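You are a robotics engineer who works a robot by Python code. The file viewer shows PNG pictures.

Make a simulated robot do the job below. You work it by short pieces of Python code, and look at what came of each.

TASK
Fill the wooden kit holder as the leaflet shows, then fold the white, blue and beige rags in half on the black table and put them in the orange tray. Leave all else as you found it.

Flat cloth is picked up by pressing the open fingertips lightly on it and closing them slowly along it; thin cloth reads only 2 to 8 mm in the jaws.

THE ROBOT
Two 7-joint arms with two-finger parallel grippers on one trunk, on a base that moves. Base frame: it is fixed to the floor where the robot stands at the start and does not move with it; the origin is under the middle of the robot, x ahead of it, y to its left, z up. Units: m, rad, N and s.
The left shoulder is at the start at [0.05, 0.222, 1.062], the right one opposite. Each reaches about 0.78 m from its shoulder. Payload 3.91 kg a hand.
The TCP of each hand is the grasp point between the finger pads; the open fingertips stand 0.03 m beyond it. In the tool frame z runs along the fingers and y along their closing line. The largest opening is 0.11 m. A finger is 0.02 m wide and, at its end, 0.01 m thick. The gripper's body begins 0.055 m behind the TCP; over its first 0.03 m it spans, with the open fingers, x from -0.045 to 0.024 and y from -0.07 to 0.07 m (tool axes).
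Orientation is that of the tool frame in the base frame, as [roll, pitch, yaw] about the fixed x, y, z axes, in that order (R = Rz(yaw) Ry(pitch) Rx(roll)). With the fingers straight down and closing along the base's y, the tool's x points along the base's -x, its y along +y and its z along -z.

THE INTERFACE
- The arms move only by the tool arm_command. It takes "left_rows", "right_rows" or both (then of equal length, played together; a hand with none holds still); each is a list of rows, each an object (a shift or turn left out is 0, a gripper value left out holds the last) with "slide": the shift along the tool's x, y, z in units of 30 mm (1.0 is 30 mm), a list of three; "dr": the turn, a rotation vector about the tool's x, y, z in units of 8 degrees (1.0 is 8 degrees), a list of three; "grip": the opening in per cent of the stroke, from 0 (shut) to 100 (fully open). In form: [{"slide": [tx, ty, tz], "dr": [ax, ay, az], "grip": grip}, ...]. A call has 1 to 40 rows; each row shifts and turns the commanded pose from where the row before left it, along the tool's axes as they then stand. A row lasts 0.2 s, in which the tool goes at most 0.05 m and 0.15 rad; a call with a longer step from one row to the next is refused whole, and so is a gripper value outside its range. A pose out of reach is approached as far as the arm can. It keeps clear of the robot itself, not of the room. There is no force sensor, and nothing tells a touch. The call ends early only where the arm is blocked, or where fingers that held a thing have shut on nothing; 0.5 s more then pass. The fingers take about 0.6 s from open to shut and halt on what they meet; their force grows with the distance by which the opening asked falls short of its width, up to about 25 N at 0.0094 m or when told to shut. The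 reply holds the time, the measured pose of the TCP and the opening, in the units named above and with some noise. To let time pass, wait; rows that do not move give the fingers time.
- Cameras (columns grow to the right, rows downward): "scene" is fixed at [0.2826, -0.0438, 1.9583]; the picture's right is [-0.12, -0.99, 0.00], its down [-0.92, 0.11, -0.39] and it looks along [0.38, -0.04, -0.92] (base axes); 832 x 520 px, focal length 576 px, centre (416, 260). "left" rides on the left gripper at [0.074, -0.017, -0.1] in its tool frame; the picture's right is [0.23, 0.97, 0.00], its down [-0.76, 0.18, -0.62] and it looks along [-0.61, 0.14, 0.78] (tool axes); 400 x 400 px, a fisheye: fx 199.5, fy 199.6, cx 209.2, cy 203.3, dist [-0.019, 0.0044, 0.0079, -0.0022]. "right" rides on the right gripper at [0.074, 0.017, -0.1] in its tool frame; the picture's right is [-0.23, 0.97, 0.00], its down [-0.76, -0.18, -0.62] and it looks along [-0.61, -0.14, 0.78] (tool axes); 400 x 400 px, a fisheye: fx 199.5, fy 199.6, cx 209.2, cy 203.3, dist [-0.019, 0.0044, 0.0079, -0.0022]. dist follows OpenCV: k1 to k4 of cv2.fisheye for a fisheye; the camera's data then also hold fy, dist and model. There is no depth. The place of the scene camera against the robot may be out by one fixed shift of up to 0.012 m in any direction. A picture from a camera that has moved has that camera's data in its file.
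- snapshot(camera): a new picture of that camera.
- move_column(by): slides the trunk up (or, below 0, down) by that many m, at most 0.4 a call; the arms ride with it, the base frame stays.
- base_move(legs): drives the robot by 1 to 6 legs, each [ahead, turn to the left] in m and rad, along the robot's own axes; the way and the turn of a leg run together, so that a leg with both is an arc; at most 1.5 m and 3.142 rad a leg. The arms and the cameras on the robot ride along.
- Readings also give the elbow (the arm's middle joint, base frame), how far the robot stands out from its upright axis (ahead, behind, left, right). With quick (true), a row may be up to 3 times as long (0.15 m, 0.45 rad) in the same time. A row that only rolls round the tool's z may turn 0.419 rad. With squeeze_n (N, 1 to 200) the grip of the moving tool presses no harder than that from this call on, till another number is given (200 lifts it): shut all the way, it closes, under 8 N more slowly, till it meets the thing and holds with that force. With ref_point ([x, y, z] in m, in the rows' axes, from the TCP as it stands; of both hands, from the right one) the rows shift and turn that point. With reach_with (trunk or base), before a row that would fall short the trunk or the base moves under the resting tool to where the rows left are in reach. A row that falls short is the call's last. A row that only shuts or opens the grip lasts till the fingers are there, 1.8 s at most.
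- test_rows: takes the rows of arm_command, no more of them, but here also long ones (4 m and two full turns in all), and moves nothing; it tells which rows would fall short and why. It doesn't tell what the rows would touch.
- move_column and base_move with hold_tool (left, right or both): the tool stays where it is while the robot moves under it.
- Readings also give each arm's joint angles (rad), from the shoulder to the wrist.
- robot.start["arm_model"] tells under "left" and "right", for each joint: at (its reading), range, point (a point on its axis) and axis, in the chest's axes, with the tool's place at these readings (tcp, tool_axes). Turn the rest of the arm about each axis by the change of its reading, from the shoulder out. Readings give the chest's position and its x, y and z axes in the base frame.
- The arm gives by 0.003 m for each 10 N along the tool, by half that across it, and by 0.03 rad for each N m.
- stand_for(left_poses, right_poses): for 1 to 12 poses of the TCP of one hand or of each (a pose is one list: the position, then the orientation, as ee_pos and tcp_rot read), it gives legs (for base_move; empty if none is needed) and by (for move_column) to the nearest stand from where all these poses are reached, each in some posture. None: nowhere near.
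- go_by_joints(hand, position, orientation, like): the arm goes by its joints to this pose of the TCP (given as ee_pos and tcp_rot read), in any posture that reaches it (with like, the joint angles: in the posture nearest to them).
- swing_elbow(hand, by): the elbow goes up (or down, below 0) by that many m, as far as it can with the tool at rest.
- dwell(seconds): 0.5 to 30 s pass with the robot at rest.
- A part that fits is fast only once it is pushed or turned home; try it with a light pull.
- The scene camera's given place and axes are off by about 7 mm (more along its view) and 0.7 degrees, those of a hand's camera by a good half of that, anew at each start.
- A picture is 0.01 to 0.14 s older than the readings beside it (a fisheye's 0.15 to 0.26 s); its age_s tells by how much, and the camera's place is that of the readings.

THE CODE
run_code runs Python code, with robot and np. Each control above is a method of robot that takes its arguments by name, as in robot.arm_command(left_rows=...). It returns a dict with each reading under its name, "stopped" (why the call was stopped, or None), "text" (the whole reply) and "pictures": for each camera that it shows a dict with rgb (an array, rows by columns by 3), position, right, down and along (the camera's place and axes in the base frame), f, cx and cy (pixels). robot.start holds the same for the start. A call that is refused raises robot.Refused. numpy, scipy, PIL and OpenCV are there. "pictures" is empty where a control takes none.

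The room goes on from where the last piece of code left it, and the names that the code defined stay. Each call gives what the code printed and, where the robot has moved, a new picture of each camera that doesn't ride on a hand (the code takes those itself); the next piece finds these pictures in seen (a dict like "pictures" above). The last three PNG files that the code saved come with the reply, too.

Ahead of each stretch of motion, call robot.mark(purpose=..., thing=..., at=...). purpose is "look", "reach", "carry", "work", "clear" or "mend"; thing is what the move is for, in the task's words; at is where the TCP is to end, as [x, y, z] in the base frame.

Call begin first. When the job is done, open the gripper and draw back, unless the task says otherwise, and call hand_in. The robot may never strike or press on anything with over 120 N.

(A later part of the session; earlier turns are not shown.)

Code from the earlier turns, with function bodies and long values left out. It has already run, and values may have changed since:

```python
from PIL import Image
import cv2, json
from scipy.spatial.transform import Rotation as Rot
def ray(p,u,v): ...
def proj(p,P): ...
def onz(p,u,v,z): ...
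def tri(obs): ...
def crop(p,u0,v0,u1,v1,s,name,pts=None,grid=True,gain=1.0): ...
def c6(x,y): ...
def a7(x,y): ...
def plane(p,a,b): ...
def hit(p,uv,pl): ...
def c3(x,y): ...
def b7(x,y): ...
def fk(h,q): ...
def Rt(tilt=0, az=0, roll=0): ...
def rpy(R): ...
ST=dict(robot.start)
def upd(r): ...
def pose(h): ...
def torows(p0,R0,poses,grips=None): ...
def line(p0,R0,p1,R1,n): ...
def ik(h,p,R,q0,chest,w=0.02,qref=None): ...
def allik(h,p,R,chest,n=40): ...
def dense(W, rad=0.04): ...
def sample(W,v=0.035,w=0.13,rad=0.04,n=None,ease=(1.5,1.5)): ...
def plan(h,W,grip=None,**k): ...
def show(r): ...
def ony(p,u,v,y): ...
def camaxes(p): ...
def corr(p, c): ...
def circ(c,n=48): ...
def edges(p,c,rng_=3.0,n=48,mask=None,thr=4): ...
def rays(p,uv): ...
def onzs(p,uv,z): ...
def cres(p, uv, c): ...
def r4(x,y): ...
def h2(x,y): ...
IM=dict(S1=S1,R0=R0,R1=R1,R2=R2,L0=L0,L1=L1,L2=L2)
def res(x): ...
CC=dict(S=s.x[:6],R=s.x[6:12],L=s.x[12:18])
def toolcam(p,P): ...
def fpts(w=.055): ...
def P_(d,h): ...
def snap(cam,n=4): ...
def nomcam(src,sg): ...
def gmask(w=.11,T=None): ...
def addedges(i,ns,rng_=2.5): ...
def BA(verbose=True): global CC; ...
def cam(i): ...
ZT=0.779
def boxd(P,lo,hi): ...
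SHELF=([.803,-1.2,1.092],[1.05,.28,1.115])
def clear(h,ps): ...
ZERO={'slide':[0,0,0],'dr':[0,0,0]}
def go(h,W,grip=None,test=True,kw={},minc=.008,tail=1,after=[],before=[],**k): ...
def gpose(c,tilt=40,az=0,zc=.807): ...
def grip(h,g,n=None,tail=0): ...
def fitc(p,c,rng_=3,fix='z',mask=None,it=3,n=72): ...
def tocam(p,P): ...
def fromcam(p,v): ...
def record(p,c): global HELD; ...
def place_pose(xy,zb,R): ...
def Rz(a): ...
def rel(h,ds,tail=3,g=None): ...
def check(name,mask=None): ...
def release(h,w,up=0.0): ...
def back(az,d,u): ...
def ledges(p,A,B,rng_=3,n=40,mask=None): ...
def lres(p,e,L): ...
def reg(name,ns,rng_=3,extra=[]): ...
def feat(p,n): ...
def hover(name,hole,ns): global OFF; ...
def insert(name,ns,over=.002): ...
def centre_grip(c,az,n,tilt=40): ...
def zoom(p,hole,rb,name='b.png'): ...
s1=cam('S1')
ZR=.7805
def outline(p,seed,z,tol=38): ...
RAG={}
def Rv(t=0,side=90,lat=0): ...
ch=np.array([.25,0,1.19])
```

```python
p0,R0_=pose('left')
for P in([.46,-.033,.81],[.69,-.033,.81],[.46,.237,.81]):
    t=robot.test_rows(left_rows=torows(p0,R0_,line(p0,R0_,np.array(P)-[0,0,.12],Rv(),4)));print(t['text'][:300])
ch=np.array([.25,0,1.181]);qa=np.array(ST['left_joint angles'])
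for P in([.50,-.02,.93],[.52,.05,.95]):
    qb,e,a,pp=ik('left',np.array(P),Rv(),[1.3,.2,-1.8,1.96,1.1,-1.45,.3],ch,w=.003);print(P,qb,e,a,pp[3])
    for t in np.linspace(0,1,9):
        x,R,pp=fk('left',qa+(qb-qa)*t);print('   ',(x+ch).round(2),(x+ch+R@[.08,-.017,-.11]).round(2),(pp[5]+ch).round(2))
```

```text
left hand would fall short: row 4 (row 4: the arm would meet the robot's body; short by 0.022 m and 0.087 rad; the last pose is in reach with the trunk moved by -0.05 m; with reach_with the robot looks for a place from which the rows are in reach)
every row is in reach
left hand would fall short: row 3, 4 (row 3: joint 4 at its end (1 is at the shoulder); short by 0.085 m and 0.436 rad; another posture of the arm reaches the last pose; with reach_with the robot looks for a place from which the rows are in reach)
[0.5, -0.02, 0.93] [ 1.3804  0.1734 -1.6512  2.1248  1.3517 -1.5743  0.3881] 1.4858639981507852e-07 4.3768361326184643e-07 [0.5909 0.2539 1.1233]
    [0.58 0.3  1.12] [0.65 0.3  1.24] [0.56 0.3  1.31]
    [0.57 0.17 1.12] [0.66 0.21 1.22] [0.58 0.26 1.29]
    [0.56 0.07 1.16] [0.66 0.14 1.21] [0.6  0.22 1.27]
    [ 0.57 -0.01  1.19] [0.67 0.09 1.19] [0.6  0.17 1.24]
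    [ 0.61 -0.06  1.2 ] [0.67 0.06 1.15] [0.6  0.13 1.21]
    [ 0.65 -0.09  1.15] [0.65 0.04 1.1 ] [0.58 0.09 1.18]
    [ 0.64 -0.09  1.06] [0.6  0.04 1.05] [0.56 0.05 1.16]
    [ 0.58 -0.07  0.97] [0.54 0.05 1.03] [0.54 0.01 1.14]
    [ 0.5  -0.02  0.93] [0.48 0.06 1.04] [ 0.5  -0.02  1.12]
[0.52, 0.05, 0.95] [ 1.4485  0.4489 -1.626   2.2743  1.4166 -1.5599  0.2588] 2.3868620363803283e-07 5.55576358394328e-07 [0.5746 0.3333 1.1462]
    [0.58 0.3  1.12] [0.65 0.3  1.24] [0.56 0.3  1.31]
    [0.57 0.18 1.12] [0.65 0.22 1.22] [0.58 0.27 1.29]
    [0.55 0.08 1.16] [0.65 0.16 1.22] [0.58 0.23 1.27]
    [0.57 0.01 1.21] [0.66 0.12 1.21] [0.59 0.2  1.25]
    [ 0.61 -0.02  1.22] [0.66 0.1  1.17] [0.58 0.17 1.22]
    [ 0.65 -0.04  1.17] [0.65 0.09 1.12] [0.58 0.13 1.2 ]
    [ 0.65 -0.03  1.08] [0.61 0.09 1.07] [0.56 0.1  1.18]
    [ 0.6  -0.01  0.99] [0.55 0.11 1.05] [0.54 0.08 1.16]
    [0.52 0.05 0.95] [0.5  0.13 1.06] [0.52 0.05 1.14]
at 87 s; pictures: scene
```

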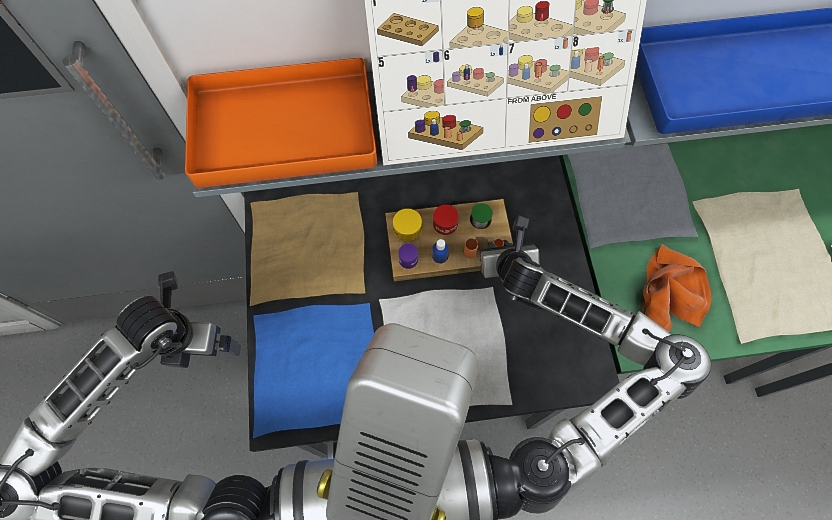

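```python
p0,R0_=pose('left')
for dz in(.08,.12):
  for P,R,n in(([.46,-.033,.81],Rv(),'out'),([.48,-.033,.81],Rv(),'out'),([.46,-.033,.81],Rv(0,-90),'in'),([.46,-.033,.81],Rv(0,90,-15),'out lat'),([.46,-.033,.86],Rv(),'out')):
    ps=line(p0,R0_,np.array([.6,0,.9])-[0,0,dz],R,4);ps+=line(*ps[-1],np.array(P)-[0,0,dz],R,4)
    t=robot.test_rows(left_rows=torows(p0,R0_,ps));print(dz,P,n,t['text'][:230])
  print(robot.stand_for(left_poses=[[.46,-.033,.81-dz]+rpy(Rv())])['text'])
```

```text
0.08 [0.46, -0.033, 0.81] out left hand would fall short: row 6, 7, 8 (row 6: the arm would meet the robot's body; short by 0.02 m and 0.0 rad; another posture of the arm reaches the last pose; with reach_with the robot looks for a place from which the rows ar
0.08 [0.48, -0.033, 0.81] out left hand would fall short: row 6, 7, 8 (row 6: the arm would meet the robot's body; short by 0.012 m and 0.0 rad; another posture of the arm reaches the last pose; with reach_with the robot looks for a place from which the rows a
0.08 [0.46, -0.033, 0.81] in every row is in reach
0.08 [0.46, -0.033, 0.81] out lat every row is in reach
0.08 [0.46, -0.033, 0.86] out left hand would fall short: row 6, 7, 8 (row 6: the arm would meet the robot's body; short by 0.003 m and 0.0 rad; another posture of the arm reaches the last pose; with reach_with the robot looks for a place from which the rows a
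legs: []
by: 0.0
0.12 [0.46, -0.033, 0.81] out left hand would fall short: row 8 (row 8: the arm would meet the robot's body; short by 0.015 m and 0.0 rad; the last pose is in reach with the trunk moved by -0.05 m; with reach_with the robot looks for a place from which the row
0.12 [0.48, -0.033, 0.81] out every row is in reach
0.12 [0.46, -0.033, 0.81] in left hand would fall short: row 8 (row 8: the arm would meet the robot's body; short by 0.013 m and 0.0 rad; the last pose is in reach with the trunk moved by -0.05 m; with reach_with the robot looks for a place from which the row
0.12 [0.46, -0.033, 0.81] out lat left hand would fall short: row 8 (row 8: the arm would meet the robot's body; short by 0.015 m and 0.0 rad; the last pose is in reach with the trunk moved by -0.05 m; with reach_with the robot looks for a place from which the row
0.12 [0.46, -0.033, 0.86] out left hand would fall short: row 6, 7, 8 (row 6: joint 6, 7 at its end (1 is at the shoulder); short by 0.021 m and 0.0 rad; another posture of the arm reaches the last pose; with reach_with the robot looks for a place from which t
legs: []
by: -0.1
at 87 s; pictures: scene
```

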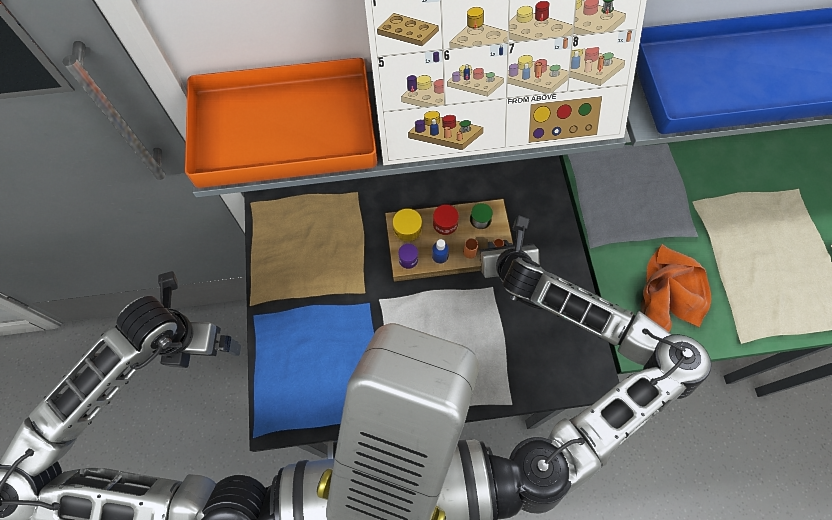

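```python
robot.mark(purpose='clear',thing='narrow copper pipe',at=(pose('right')[0]+[0,0,.12]).tolist())
release('right',.036,.002)
r=show(robot.move_column(by=.12))
p0,R0_=pose('left')
for P in([.46,-.033,.81],[.46,.237,.81]):
    t=robot.test_rows(left_rows=torows(p0,R0_,line(p0,R0_,np.array(P),Rv(),4)));print(t['text'][:300])
IM['R33']=snap('right',3)
crop(cam('R33'),0,40,400,280,4,'a.png')
```

```text
released t 88.1 0.036 [0.7554, -0.2802, 0.8448] [-3.14, -0.696, 0.005]
stopped None t 90.1 chest [0.2495, 0.0001, 1.1814] base [0.2524, 0.0007, 0.005]
left [0.5784, 0.3003, 1.1194] [-3.138, -0.087, -0.188] w 0.1099 q [ 2.12  1.34 -1.68  2.19 -1.27  1.77  0.7 ] el [0.375, 0.507, 1.226]
right [0.7553, -0.2804, 0.9638] [-3.14, -0.696, 0.005] w 0.036 q [ 1.38  1.16 -1.6   2.02 -2.34  1.02  1.09] el [0.435, -0.486, 1.155]
every row is in reach
left hand would fall short: row 3, 4 (row 3: joint 4 at its end (1 is at the shoulder); short by 0.085 m and 0.436 rad; another posture of the arm reaches the last pose; with reach_with the robot looks for a place from which the rows are in reach)
at 90 s; pictures: scene, a.png
```

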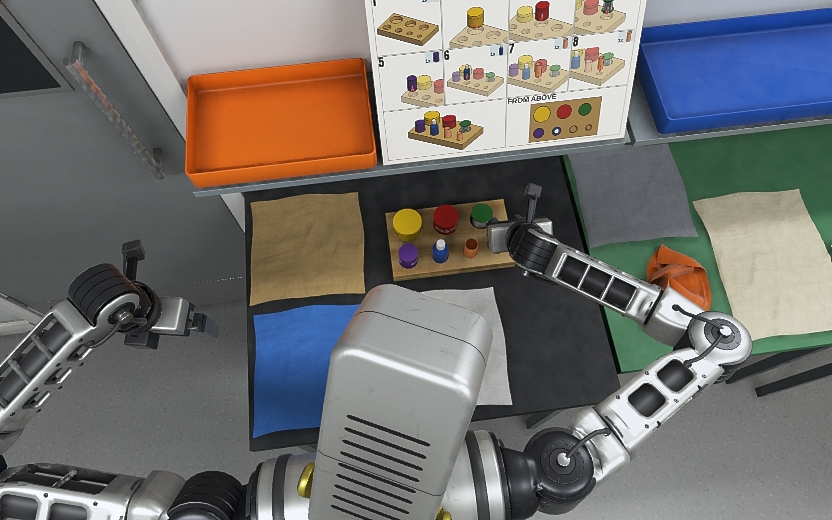

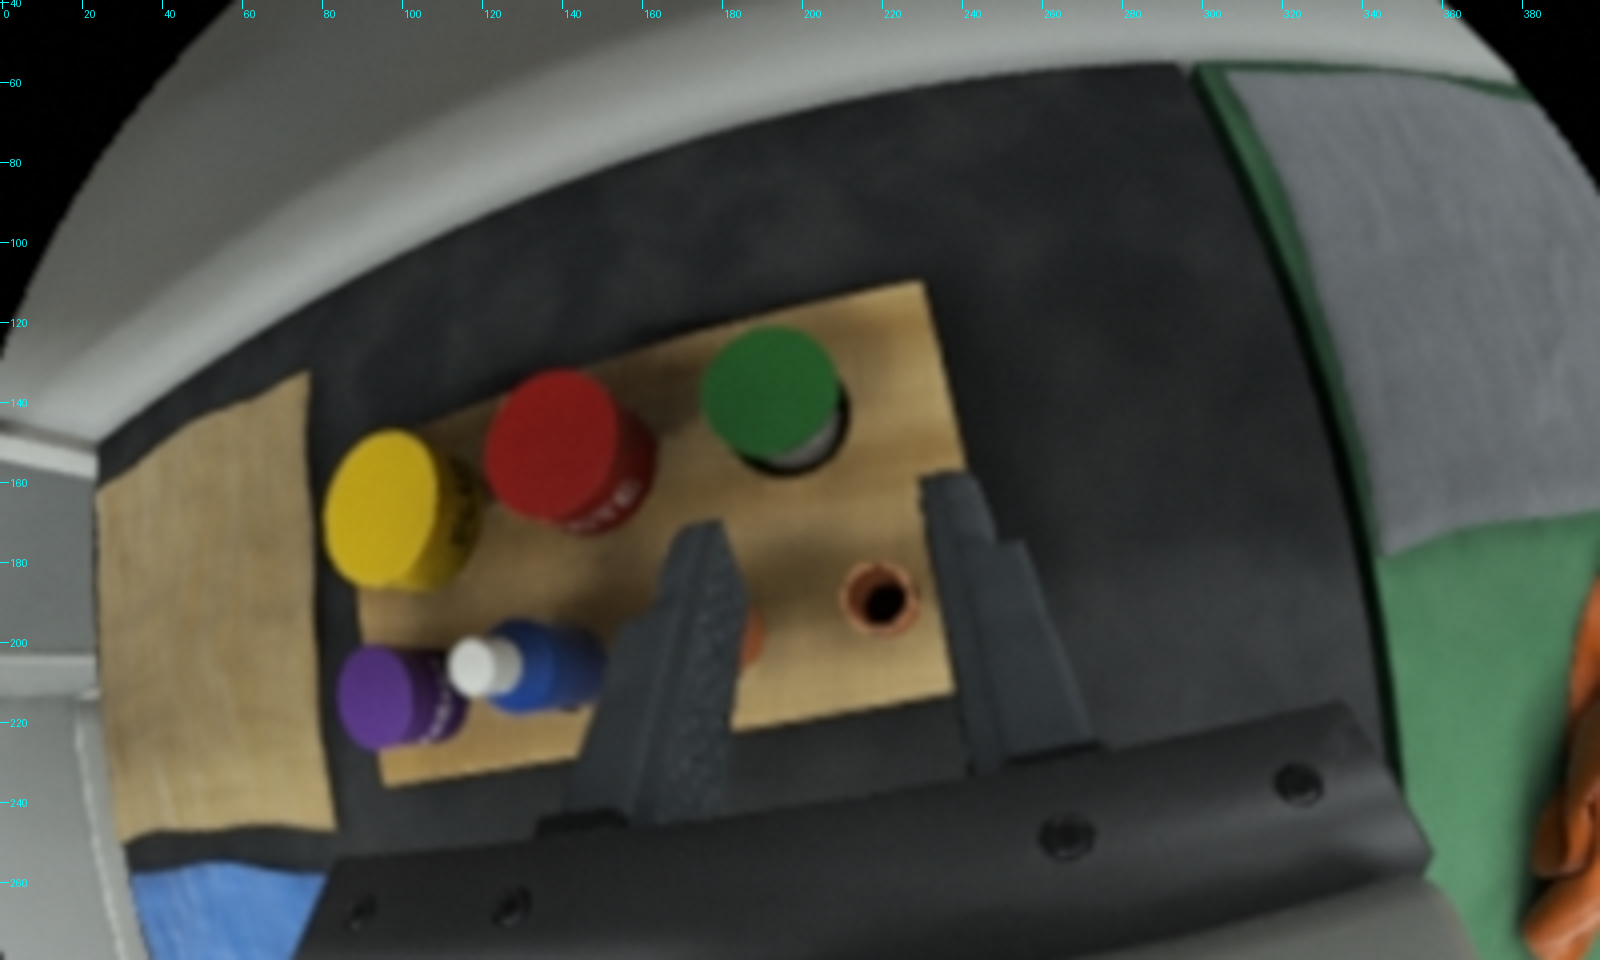

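```python
robot.mark(purpose='reach',thing='white rag',at=[.47,-.035,.81])
r=show(robot.go_by_joints(hand='left',position=[.52,.02,.94],orientation=rpy(Rv()),like=[1.4,.35,-1.63,2.22,1.4,-1.56,.3]))
CMD={h:pose(h) for h in('left','right')};GR={h:ST[h+'_width']/.0011 for h in CMD}
TRAY=([.81,-.043,1.11],[1.015,.27,1.163])
def leafd(P):
    n=np.array([-np.cos(np.radians(27)),0,np.sin(np.radians(27))]);d=(P-np.array([.822,0,1.112]))@n
    return np.sqrt(max(d,0)**2+max(P[1]+.051,0)**2+max(1.11-P[2],0)**2)
def clear2(h,ps):
    sg=1 if h=='right' else -1;m={}
    body=[[x,y,z] for x in(-.045,.024) for y in(-.07,-.035,0,.035,.07) for z in(-.055,-.07,-.085,-.1,-.12)]
    fing=[[0,0,z] for z in(.03,.015,0,-.02,-.04)]
    def walls(P): return min(boxd(P,[.81,-.043,1.11],[.816,.27,1.163]),boxd(P,[.81,-.043,1.11],[1.015,-.037,1.163]),boxd(P,[.81,.263,1.11],[1.015,.27,1.163]),boxd(P,[1.008,-.043,1.11],[1.015,.27,1.163]))
    def kit(P): return min(boxd(P,[.732,-.318,.7],[.893,-.044,.806]),boxd(P,[.748,-.29,.7],[.88,-.058,.847]),boxd(P,[.76,-.164,.7],[.78,-.144,.873]))
    for p,R in ps:
        for n,cs,r in[('cam',[[.08,sg*.017,-.108]],.028),('wrist',[[0,0,-.19]],.055),('body',body,0),('fing',fing,.014)]:
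            for c in cs:
                P=p+R@np.array(c)
                for o,d in(('shelf',boxd(P,*SHELF)),('leaf',leafd(P)),('tray',walls(P)),('kit',kit(P))):
                    d=round(float(d-r),3)
                    if d<.04: m[n+'-'+o]=min(m.get(n+'-'+o,9),d)
    return m
def rows2(WL,WR,grip=None,gspan=(0,.6),tail=0,**k):
    Ws={h:W for h,W in(('left',WL),('right',WR)) if W}
    if 'n' not in k: k['n']=max(len(sample([CMD[h]]+list(W),**k)) for h,W in Ws.items())
    n=k['n'];out={};cl={}
    for h,W in Ws.items():
        ps=sample([CMD[h]]+list(W),**k);cl[h]=clear2(h,ps);g=None
        if grip is not None:
            f=np.clip(((np.arange(n)+1)/n-gspan[0])/(gspan[1]-gspan[0]),0,1);gv=GR[h]+(grip-GR[h])*f
            g=[float(np.clip(x,0,100)) if ff>0 and (i==0 or f[i-1]<1) else None for i,(x,ff) in enumerate(zip(gv,f))]
        out[h+'_rows']=torows(*CMD[h],ps,g)+[dict(ZERO)]*tail
    return out,cl,Ws
def report(r):
    print('stopped',r['stopped'],'t',r['clock'],'chest z',r['chest position'][2])
    for h in('left','right'):
        p,R=pose(h);print(' ',h,p,'vs cmd mm',((p-CMD[h][0])*1e3).round(1),Rot.from_matrix(R@CMD[h][1].T).as_rotvec().round(3),'w',r[h+'_width'],'q',np.round(r[h+'_joint angles'],2))
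    if 'short' in r['text'] or r['stopped']: print(r['text'])
def go2(WL,WR,grip=None,kw={},minc=.008,dry=False,**k):
    rows,cl,Ws=rows2(WL,WR,grip,**k);print('rows',len(list(rows.values())[0]),cl)
    t=robot.test_rows(**rows)
    if 'would fall short: row' in t['text'] or any(v<minc for c in cl.values() for v in c.values()) or dry: print('NOT MOVED',t['text']);return None
    r=upd(robot.arm_command(**rows,**kw))
    for h,W in Ws.items():
        CMD[h]=(np.array(W[-1][0],float),W[-1][1])
        if grip is not None: GR[h]=grip
    report(r);return r
def pair(name='h.png',n=3,box=(0,0,400,300),s=2,gain=1.1,pts=None):
    global PL,PR
    PL=corr(snap('left',n),CC['L']);PR=corr(snap('right',n),CC['R'])
    Image.fromarray(np.hstack([np.array(crop(q,*box,s,None,gain=gain,pts=None if pts is None else proj(q,pts))) for q in(PL,PR)])).save(name)
yl,yr=-.034,-.231
r=go2([([.48,yl,.88],Rv()),([.475,yl,.83],Rv())],[([.64,-.26,.94],Rv(12,50)),([.49,yr,.88],Rv()),([.471,yr,.83],Rv())],grip=41,v=.04,w=.145,rad=.05,tail=2,kw=dict(squeeze_n=200))
pair(pts=np.c_[RAG['white'][::6],np.full(len(RAG['white'][::6]),ZR)])
```

```text
stopped None t 95.4 chest [0.2494, 0.0001, 1.1816] base [0.2524, 0.0007, 0.005]
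left [0.5208, 0.0201, 0.9398] [-3.14, 0.004, 1.574] w 0.1099 q [ 1.43  0.34 -1.65  2.19  1.4  -1.54  0.29] el [0.583, 0.302, 1.141]
right [0.7553, -0.2805, 0.9647] [-3.14, -0.696, 0.005] w 0.036 q [ 1.38  1.16 -1.6   2.02 -2.34  1.02  1.09] el [0.435, -0.486, 1.155]
rows 17 {'left': {}, 'right': {'cam-shelf': 0.029, 'cam-leaf': 0.035}}
stopped None t 98.9 chest z 1.181
  left [ 0.4752 -0.0334  0.8296] vs cmd mm [ 0.2  0.6 -0.4] [ 0.     0.004 -0.004] w 0.0447 q [ 1.21  0.1  -1.88  2.    1.1  -1.43  0.42]
  right [ 0.4713 -0.2305  0.8284] vs cmd mm [ 0.3  0.5 -1.6] [ 0.    -0.004  0.   ] w 0.0452 q [ 1.21  1.19 -2.    2.45 -2.29  1.22 -0.15]
at 99 s; pictures: scene, h.png
```

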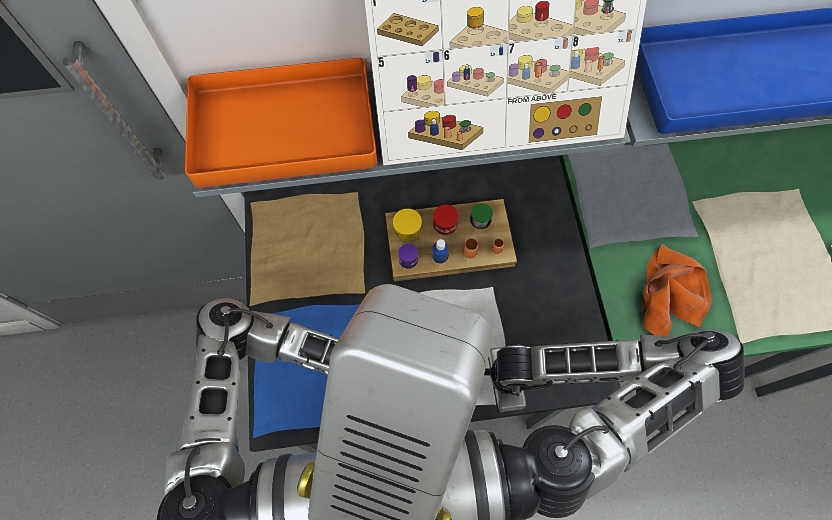

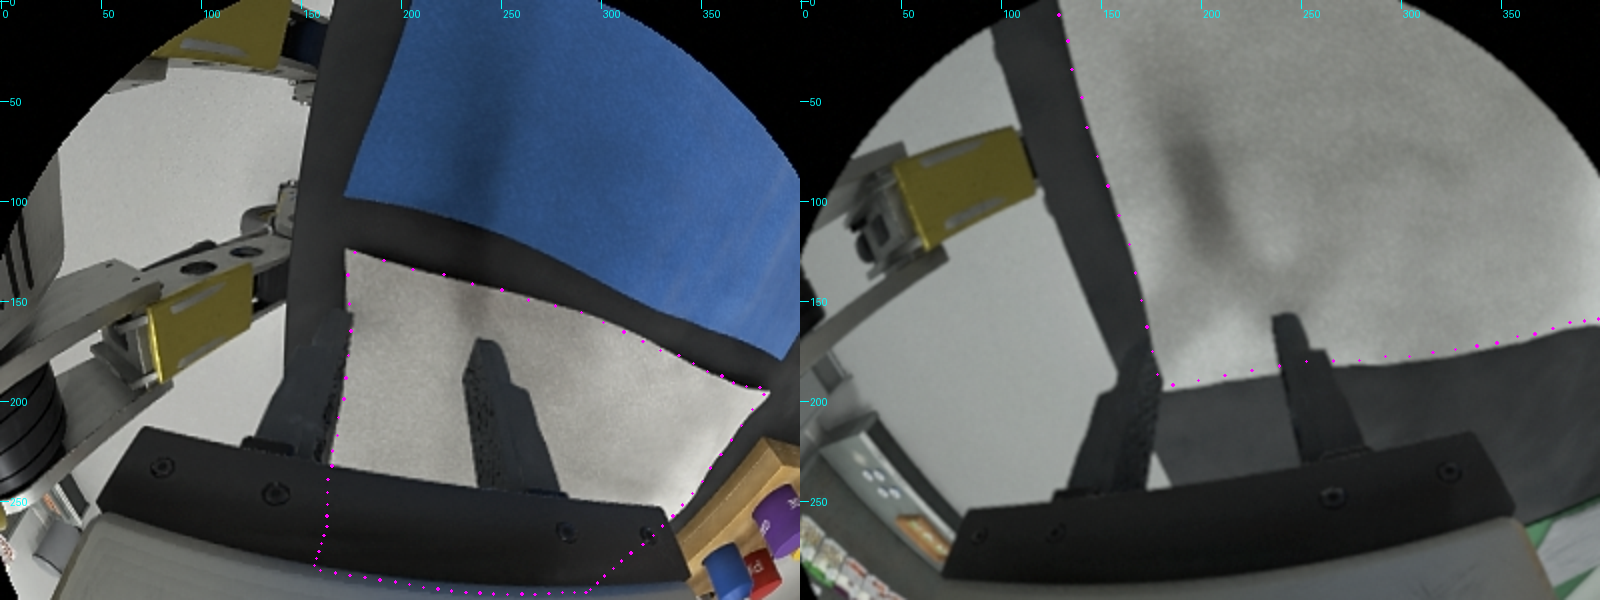

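```python
def at(h,x=None,y=None,z=None,d=(0,0,0),R=None):
    p=CMD[h][0].copy()
    for i,v in enumerate((x,y,z)):
        if v is not None: p[i]=v
    return (p+np.array(d),CMD[h][1] if R is None else R)
r=go2([at('left',z=.8085)],[at('right',z=.8095)],v=.008,ease=(.5,2),tail=2)
pair(box=(100,90,320,260),s=4)
```

```text
rows 6 {'left': {}, 'right': {}}
stopped None t 100.2 chest z 1.1812
  left [ 0.4752 -0.0332  0.8116] vs cmd mm [0.2 0.8 3.1] [ 0.002  0.002 -0.004] w 0.0447 q [ 1.18  0.09 -1.91  1.96  1.06 -1.4   0.4 ]
  right [ 0.4716 -0.2303  0.8115] vs cmd mm [0.6 0.7 2. ] [-0.002 -0.002  0.   ] w 0.0452 q [ 1.17  1.16 -2.02  2.4  -2.33  1.19 -0.14]
at 100 s; pictures: scene, h.png
```

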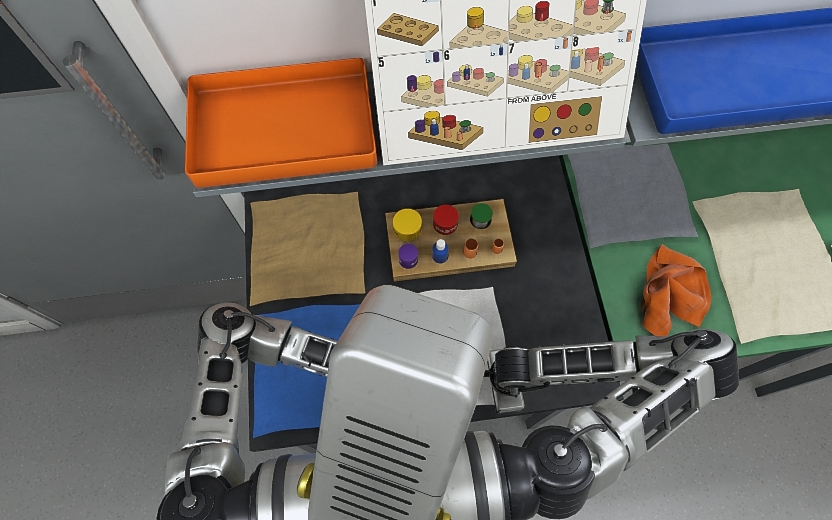

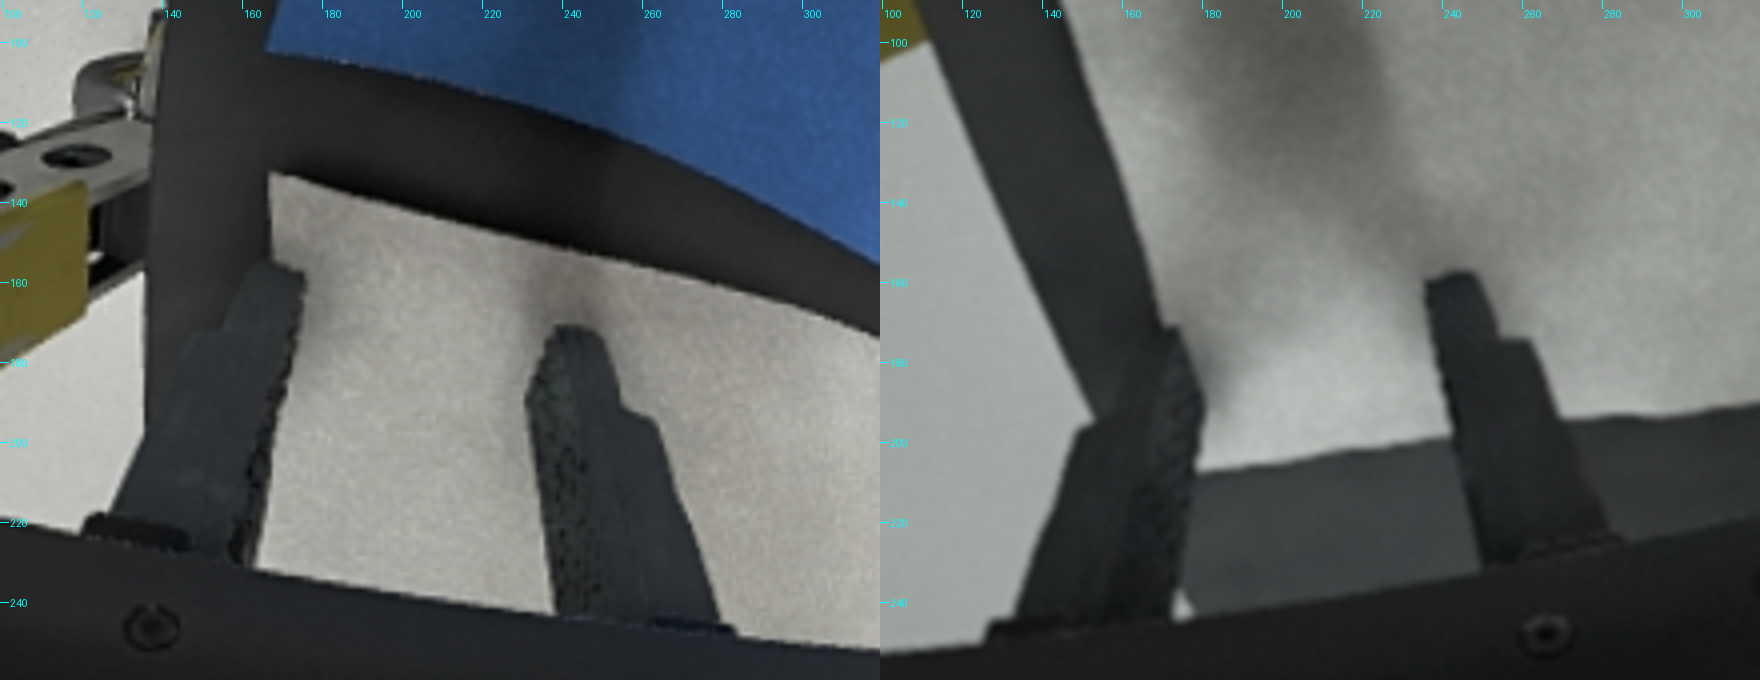

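```python
def pinch(dx=0.,dz=0.,n=6,hands=('left','right')):
    rows={}
    for h in hands:
        R=CMD[h][1];g0=GR[h];rr=[]
        for i in range(n):
            d=np.array([dx*(g0-14)/g0/n,0,dz if i==0 else 0]);rr.append({'slide':(R.T@d/.03).tolist(),'grip':float(g0+(14-g0)*(i+1)/n)})
        rr+=[{'slide':(R.T@np.array([dx*14/g0,0,0])/.03).tolist(),'grip':0},dict(ZERO),dict(ZERO),dict(ZERO)]
        rows[h+'_rows']=rr;CMD[h]=(CMD[h][0]+[dx,0,dz],R);GR[h]=0
    r=upd(robot.arm_command(**rows));report(r);return r
robot.mark(purpose='work',thing='white rag',at=CMD['right'][0].tolist())
pinch(0,.0015)
pair(box=(100,70,340,260),s=4)
```

```text
stopped None t 107.6 chest z 1.181
  left [ 0.4749 -0.0337  0.8117] vs cmd mm [-0.1  0.3  1.7] [-0.002  0.004 -0.007] w 0.0023 q [ 1.18  0.1  -1.91  1.96  1.06 -1.4   0.4 ]
  right [ 0.4708 -0.2298  0.8117] vs cmd mm [-0.2  1.2  0.7] [-0.002 -0.     0.   ] w 0.0064 q [ 1.17  1.16 -2.01  2.4  -2.33  1.19 -0.14]
at 108 s; pictures: scene, h.png
```

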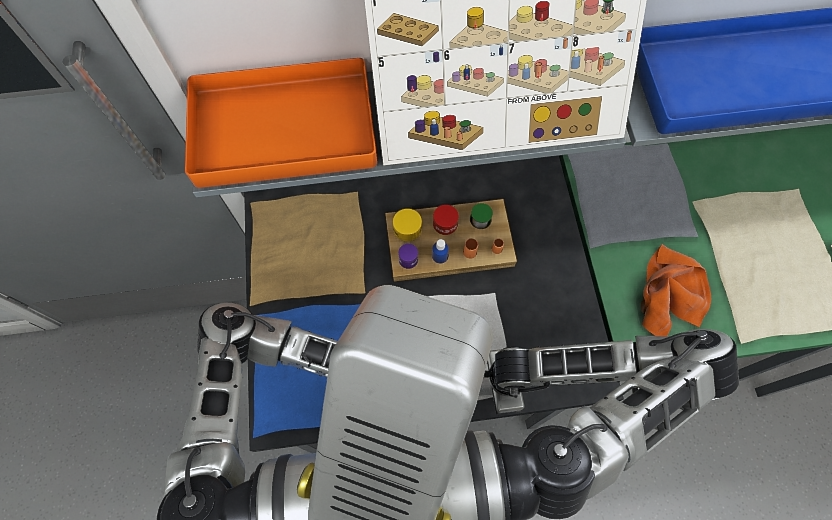

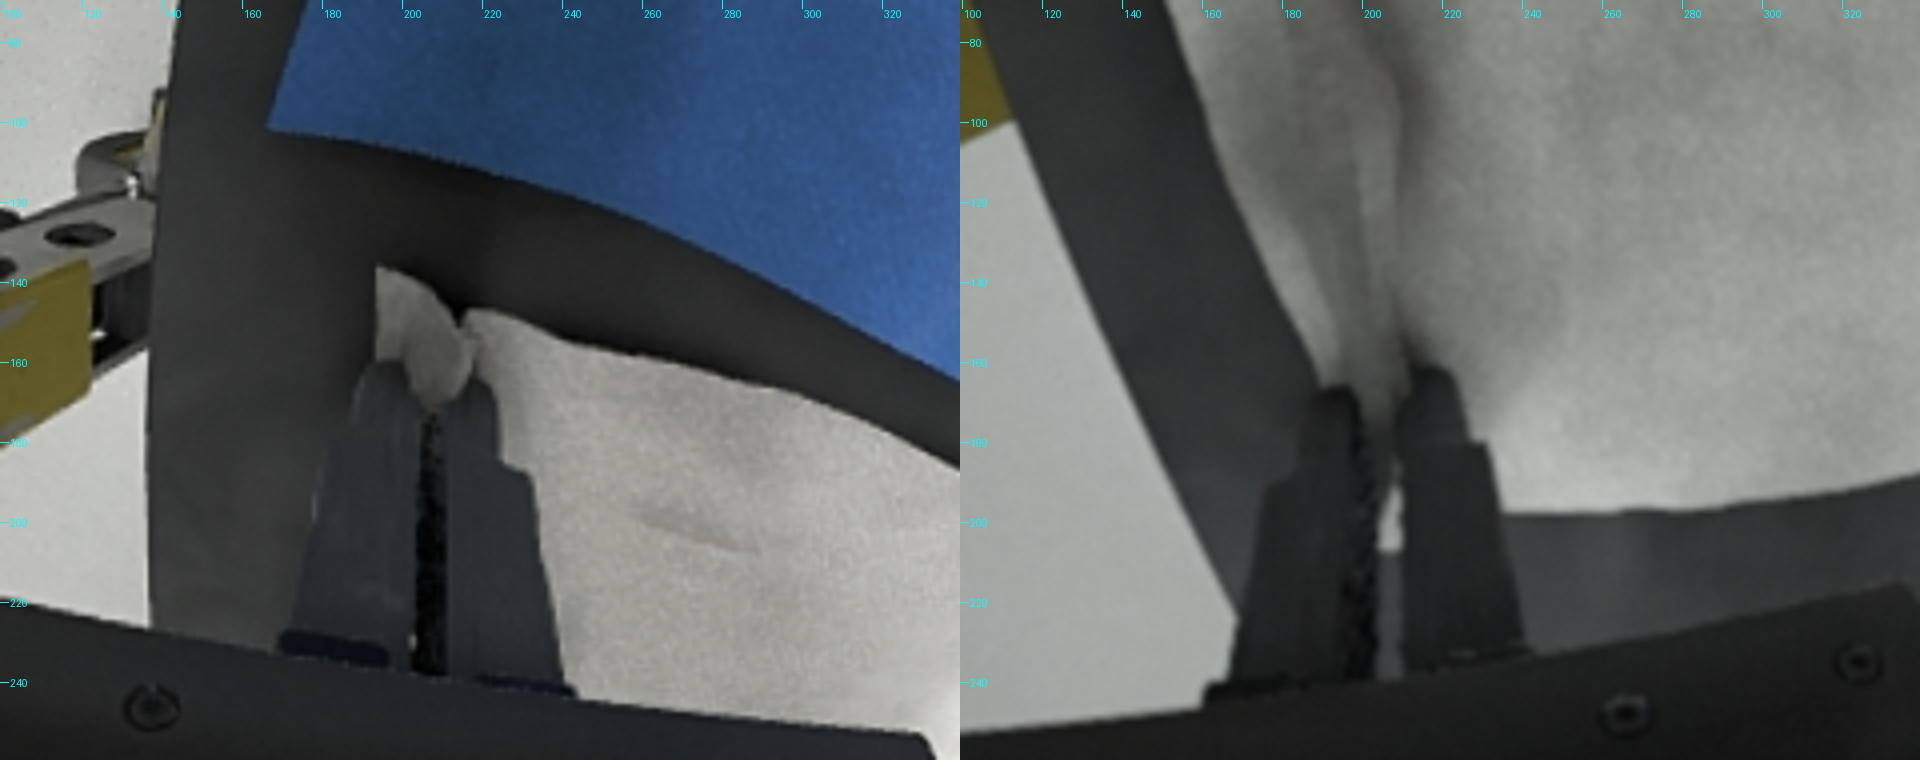

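```python
S2=corr(snap('scene',3),CC['S']);print('far right corner',onz(S2,496,293,ZR))
Z0=.8115
def both(pts_,Rs=None,ys=None):
    out=[]
    for j,h in enumerate(('left','right')):
        y=CMD[h][0][1] if ys is None else ys[j]
        out.append([(np.array([q[0]+(XO[h] if len(q)<3 else 0),y,q[1]]),CMD[h][1] if Rs is None else Rs[i]) for i,q in enumerate(pts_)])
    return out
XO={'left':.002,'right':-.002}
robot.mark(purpose='work',thing='white rag',at=[.625,yr,Z0+.015])
r=go2(*both([(.49,Z0+.045),(.55,Z0+.078),(.612,Z0+.035)]),v=.02,rad=.04,tail=3)
pair(box=(0,0,400,280),s=2)
crop(PL,150,90,400,280,6,'a.png');crop(PR,100,40,400,260,5,'b.png')
```

```text
far right corner [ 0.6774 -0.265   0.7805]
rows 14 {'left': {}, 'right': {}}
stopped None t 110.5 chest z 1.1809
  left [ 0.614  -0.0341  0.8467] vs cmd mm [ 0.  -0.1  0.2] [-0.    -0.004 -0.007] w 0.0023 q [ 1.31  0.14 -1.76  1.63  1.29 -1.37 -0.04]
  right [ 0.6104 -0.2307  0.8456] vs cmd mm [ 0.4  0.3 -0.9] [-0.004 -0.009 -0.002] w 0.0026 q [ 1.36  1.   -1.84  2.04 -1.9   1.23 -0.46]
at 111 s; pictures: scene, h.png, a.png, b.png
```

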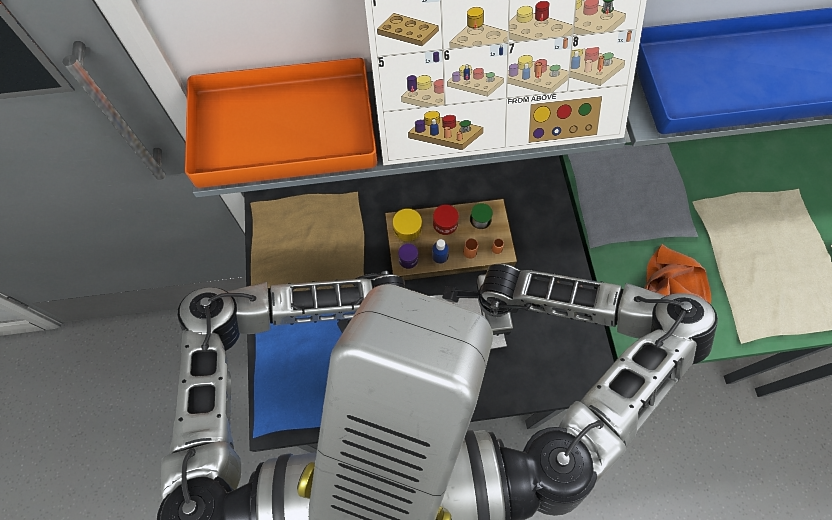

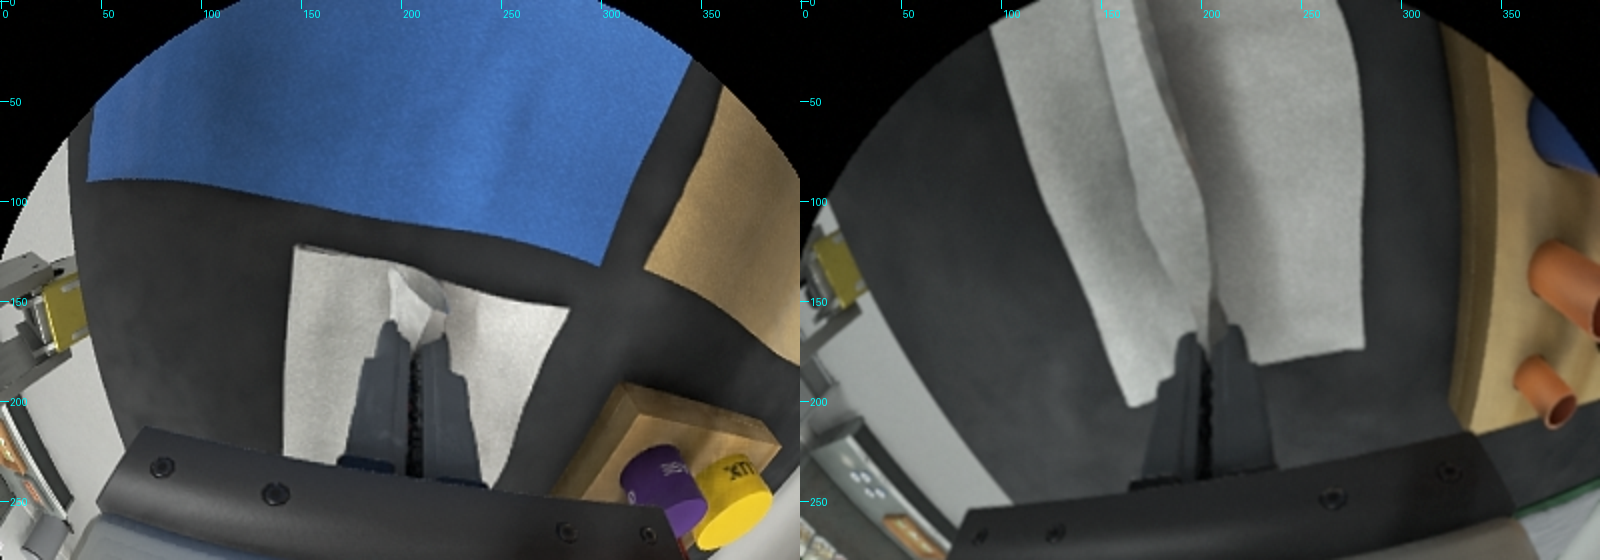

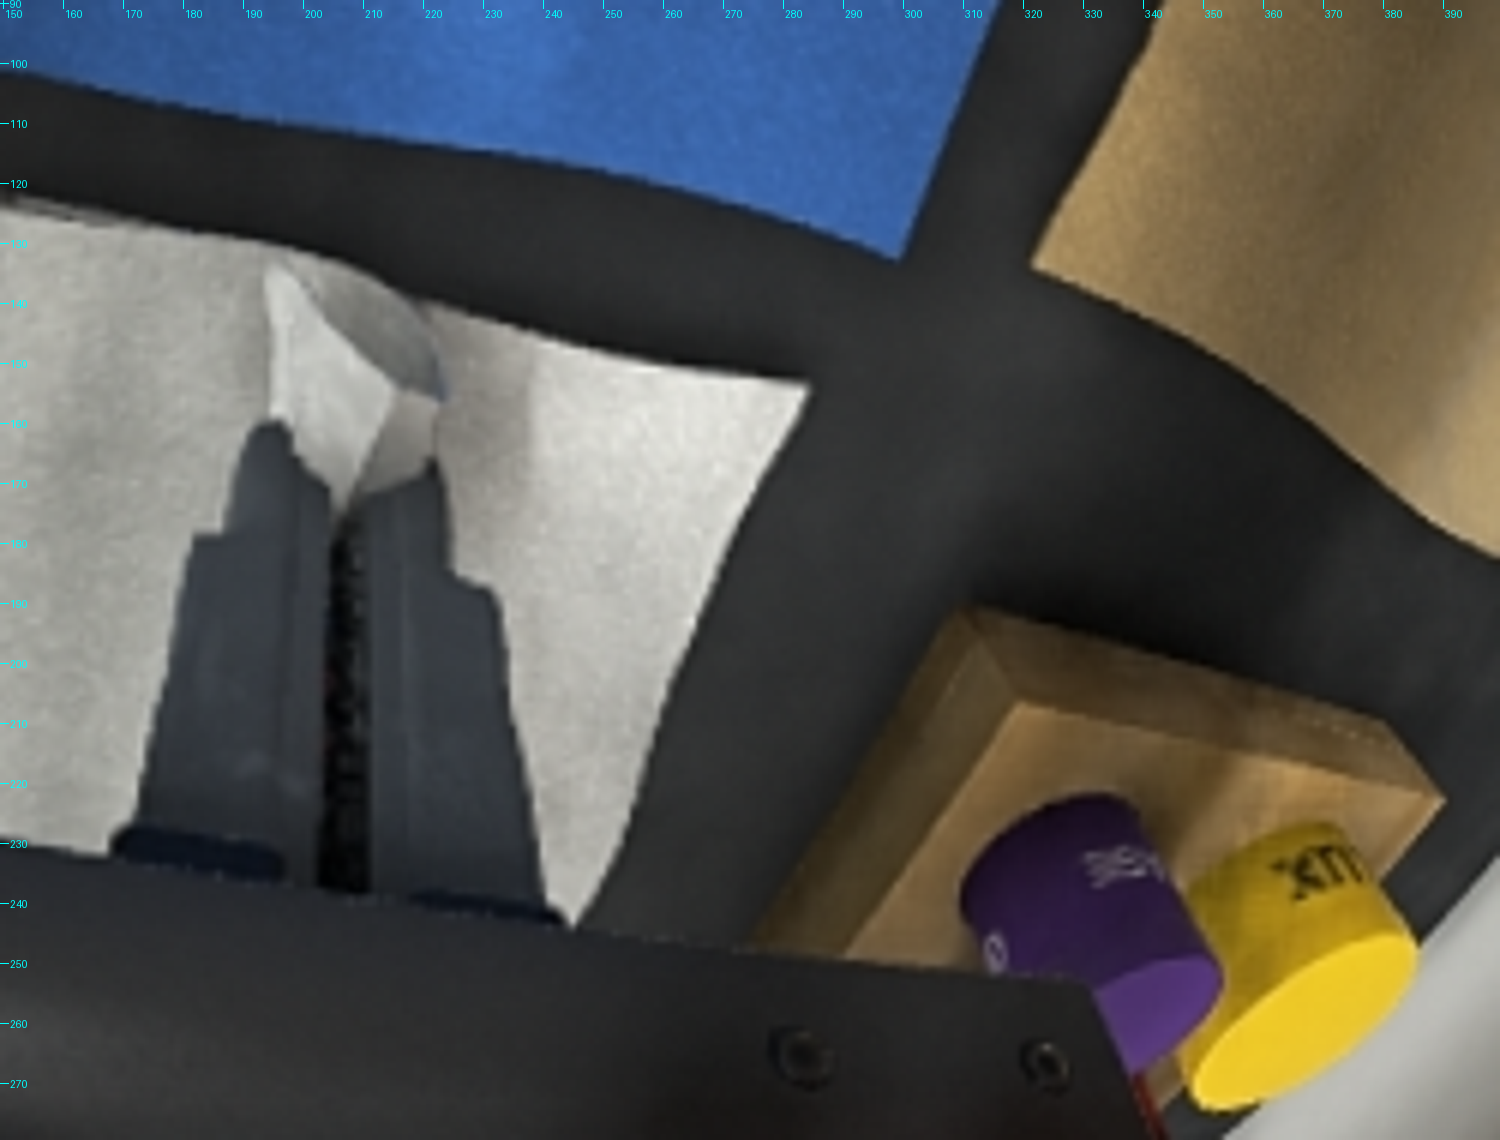

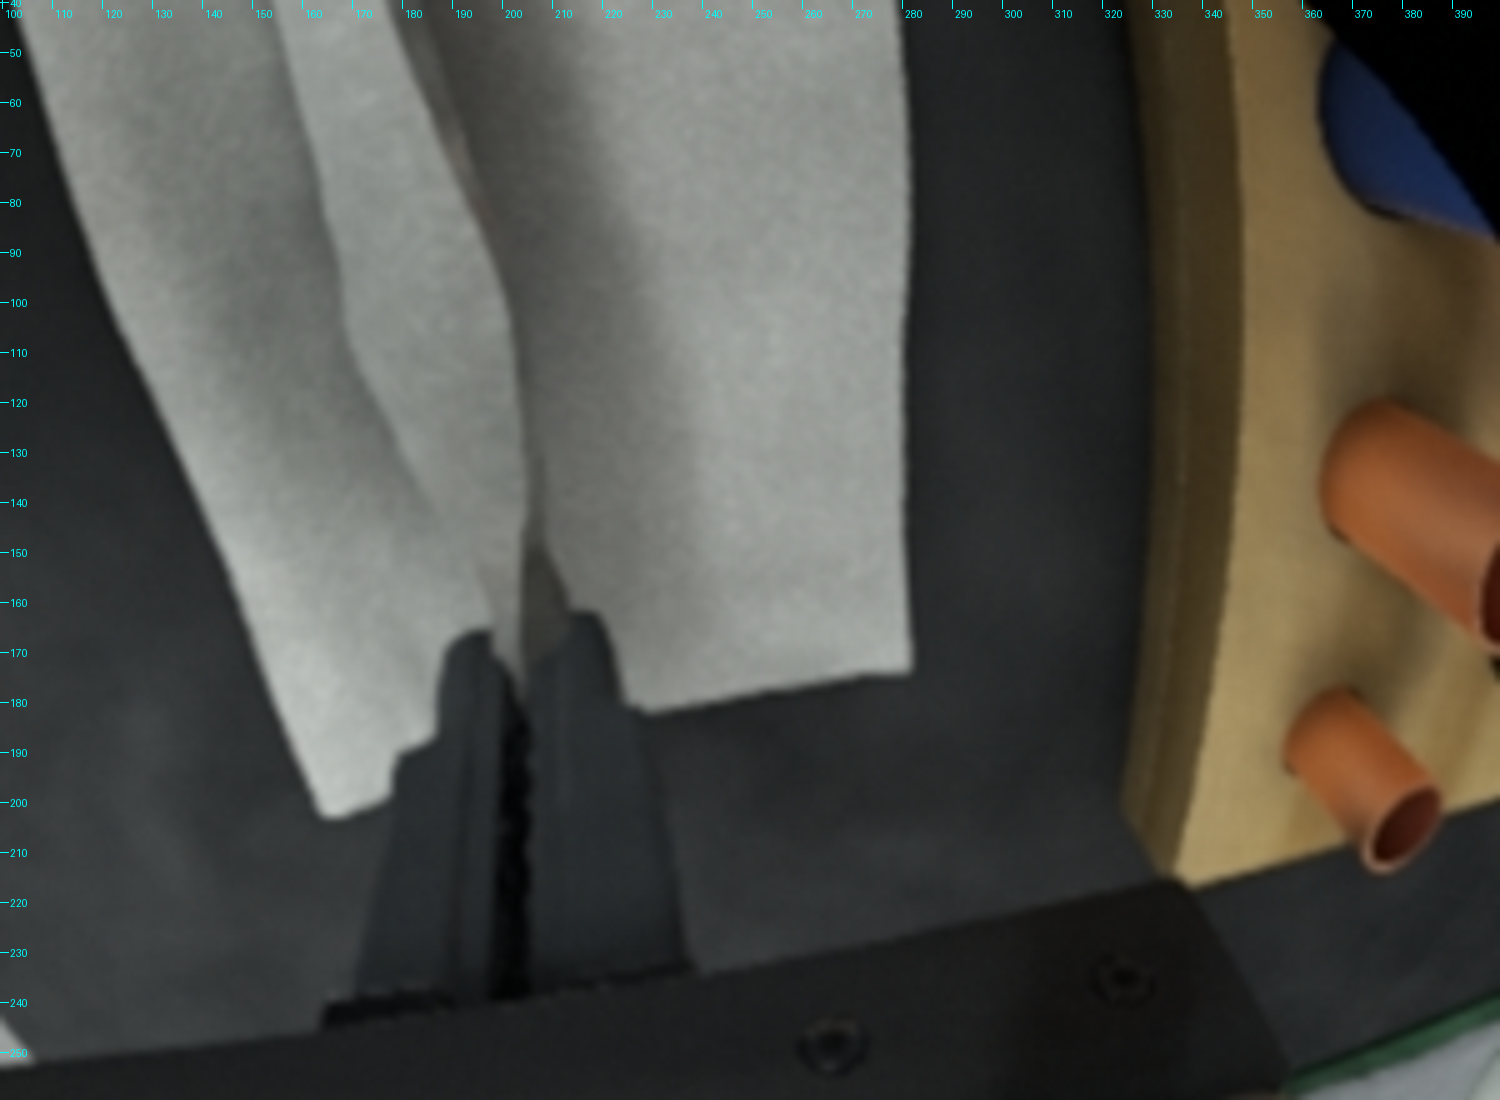

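```python
print('L far',onz(PL,284.5,153,ZR),onz(PL,262,200,ZR),'fold',onz(PL,146,122,ZR+.004),onz(PL,141.5,200,ZR+.004))
print('R far',onz(PR,282,173,ZR),onz(PR,280,50,ZR),'fold',onz(PR,163,202,ZR+.004),onz(PR,106,50,ZR+.004))
```

```text
L far [ 0.6843 -0.015   0.7805] [ 0.6827 -0.0726  0.7805] fold [ 0.5568 -0.0128  0.7845] [ 0.5567 -0.0977  0.7845]
R far [ 0.6796 -0.2652  0.7805] [ 0.6893 -0.1492  0.7805] fold [ 0.555  -0.2696  0.7845] [ 0.5569 -0.1128  0.7845]
at 111 s; pictures: none, as the robot has not moved
```

```python
r=go2(*both([(.624,Z0+.022)]),n=2,ease=(.5,.5))
def grip2(g,tail=0,hands=('left','right')):
    r=upd(robot.arm_command(**{h+'_rows':[{'grip':g}]+[dict(ZERO)]*tail for h in hands}))
    for h in hands: GR[h]=g
    report(r);return r
grip2(36)
robot.mark(purpose='clear',thing='white rag',at=[.66,yr,Z0+.06])
r=go2(*both([(.64,Z0+.035),(.66,Z0+.06)]),v=.015,rad=.02,tail=3)
pair(box=(0,0,400,280),s=2)
```

```text
rows 2 {'left': {}, 'right': {}}
stopped None t 111.4 chest z 1.1809
  left [ 0.6259 -0.0337  0.8332] vs cmd mm [-0.1  0.3 -0.3] [-0.    -0.004 -0.005] w 0.0023 q [ 1.29  0.13 -1.77  1.56  1.28 -1.34 -0.09]
  right [ 0.6225 -0.2309  0.8327] vs cmd mm [ 0.5  0.1 -0.8] [-0.004 -0.007 -0.002] w 0.0026 q [ 1.34  0.97 -1.84  1.96 -1.9   1.2  -0.49]
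stopped None t 111.9 chest z 1.1809
  left [ 0.6259 -0.0335  0.8339] vs cmd mm [-0.1  0.5  0.4] [ 0.005 -0.004 -0.006] w 0.0394 q [ 1.29  0.13 -1.77  1.56  1.28 -1.35 -0.09]
  right [ 0.6224 -0.2309  0.8327] vs cmd mm [ 0.4  0.1 -0.8] [-0.004 -0.007 -0.002] w 0.0394 q [ 1.34  0.97 -1.84  1.96 -1.9   1.2  -0.49]
rows 9 {'left': {}, 'right': {}}
stopped None t 114.0 chest z 1.1803
  left [ 0.6614 -0.0345  0.8717] vs cmd mm [-0.6 -0.5  0.2] [ 0.005 -0.004 -0.007] w 0.0394 q [ 1.35  0.12 -1.7   1.48  1.36 -1.41 -0.19]
  right [ 0.6585 -0.2311  0.871 ] vs cmd mm [ 0.5 -0.1 -0.5] [-0.004 -0.007 -0.002] w 0.0394 q [ 1.44  0.93 -1.81  1.88 -1.77  1.27 -0.57]
at 114 s; pictures: scene, h.png
```

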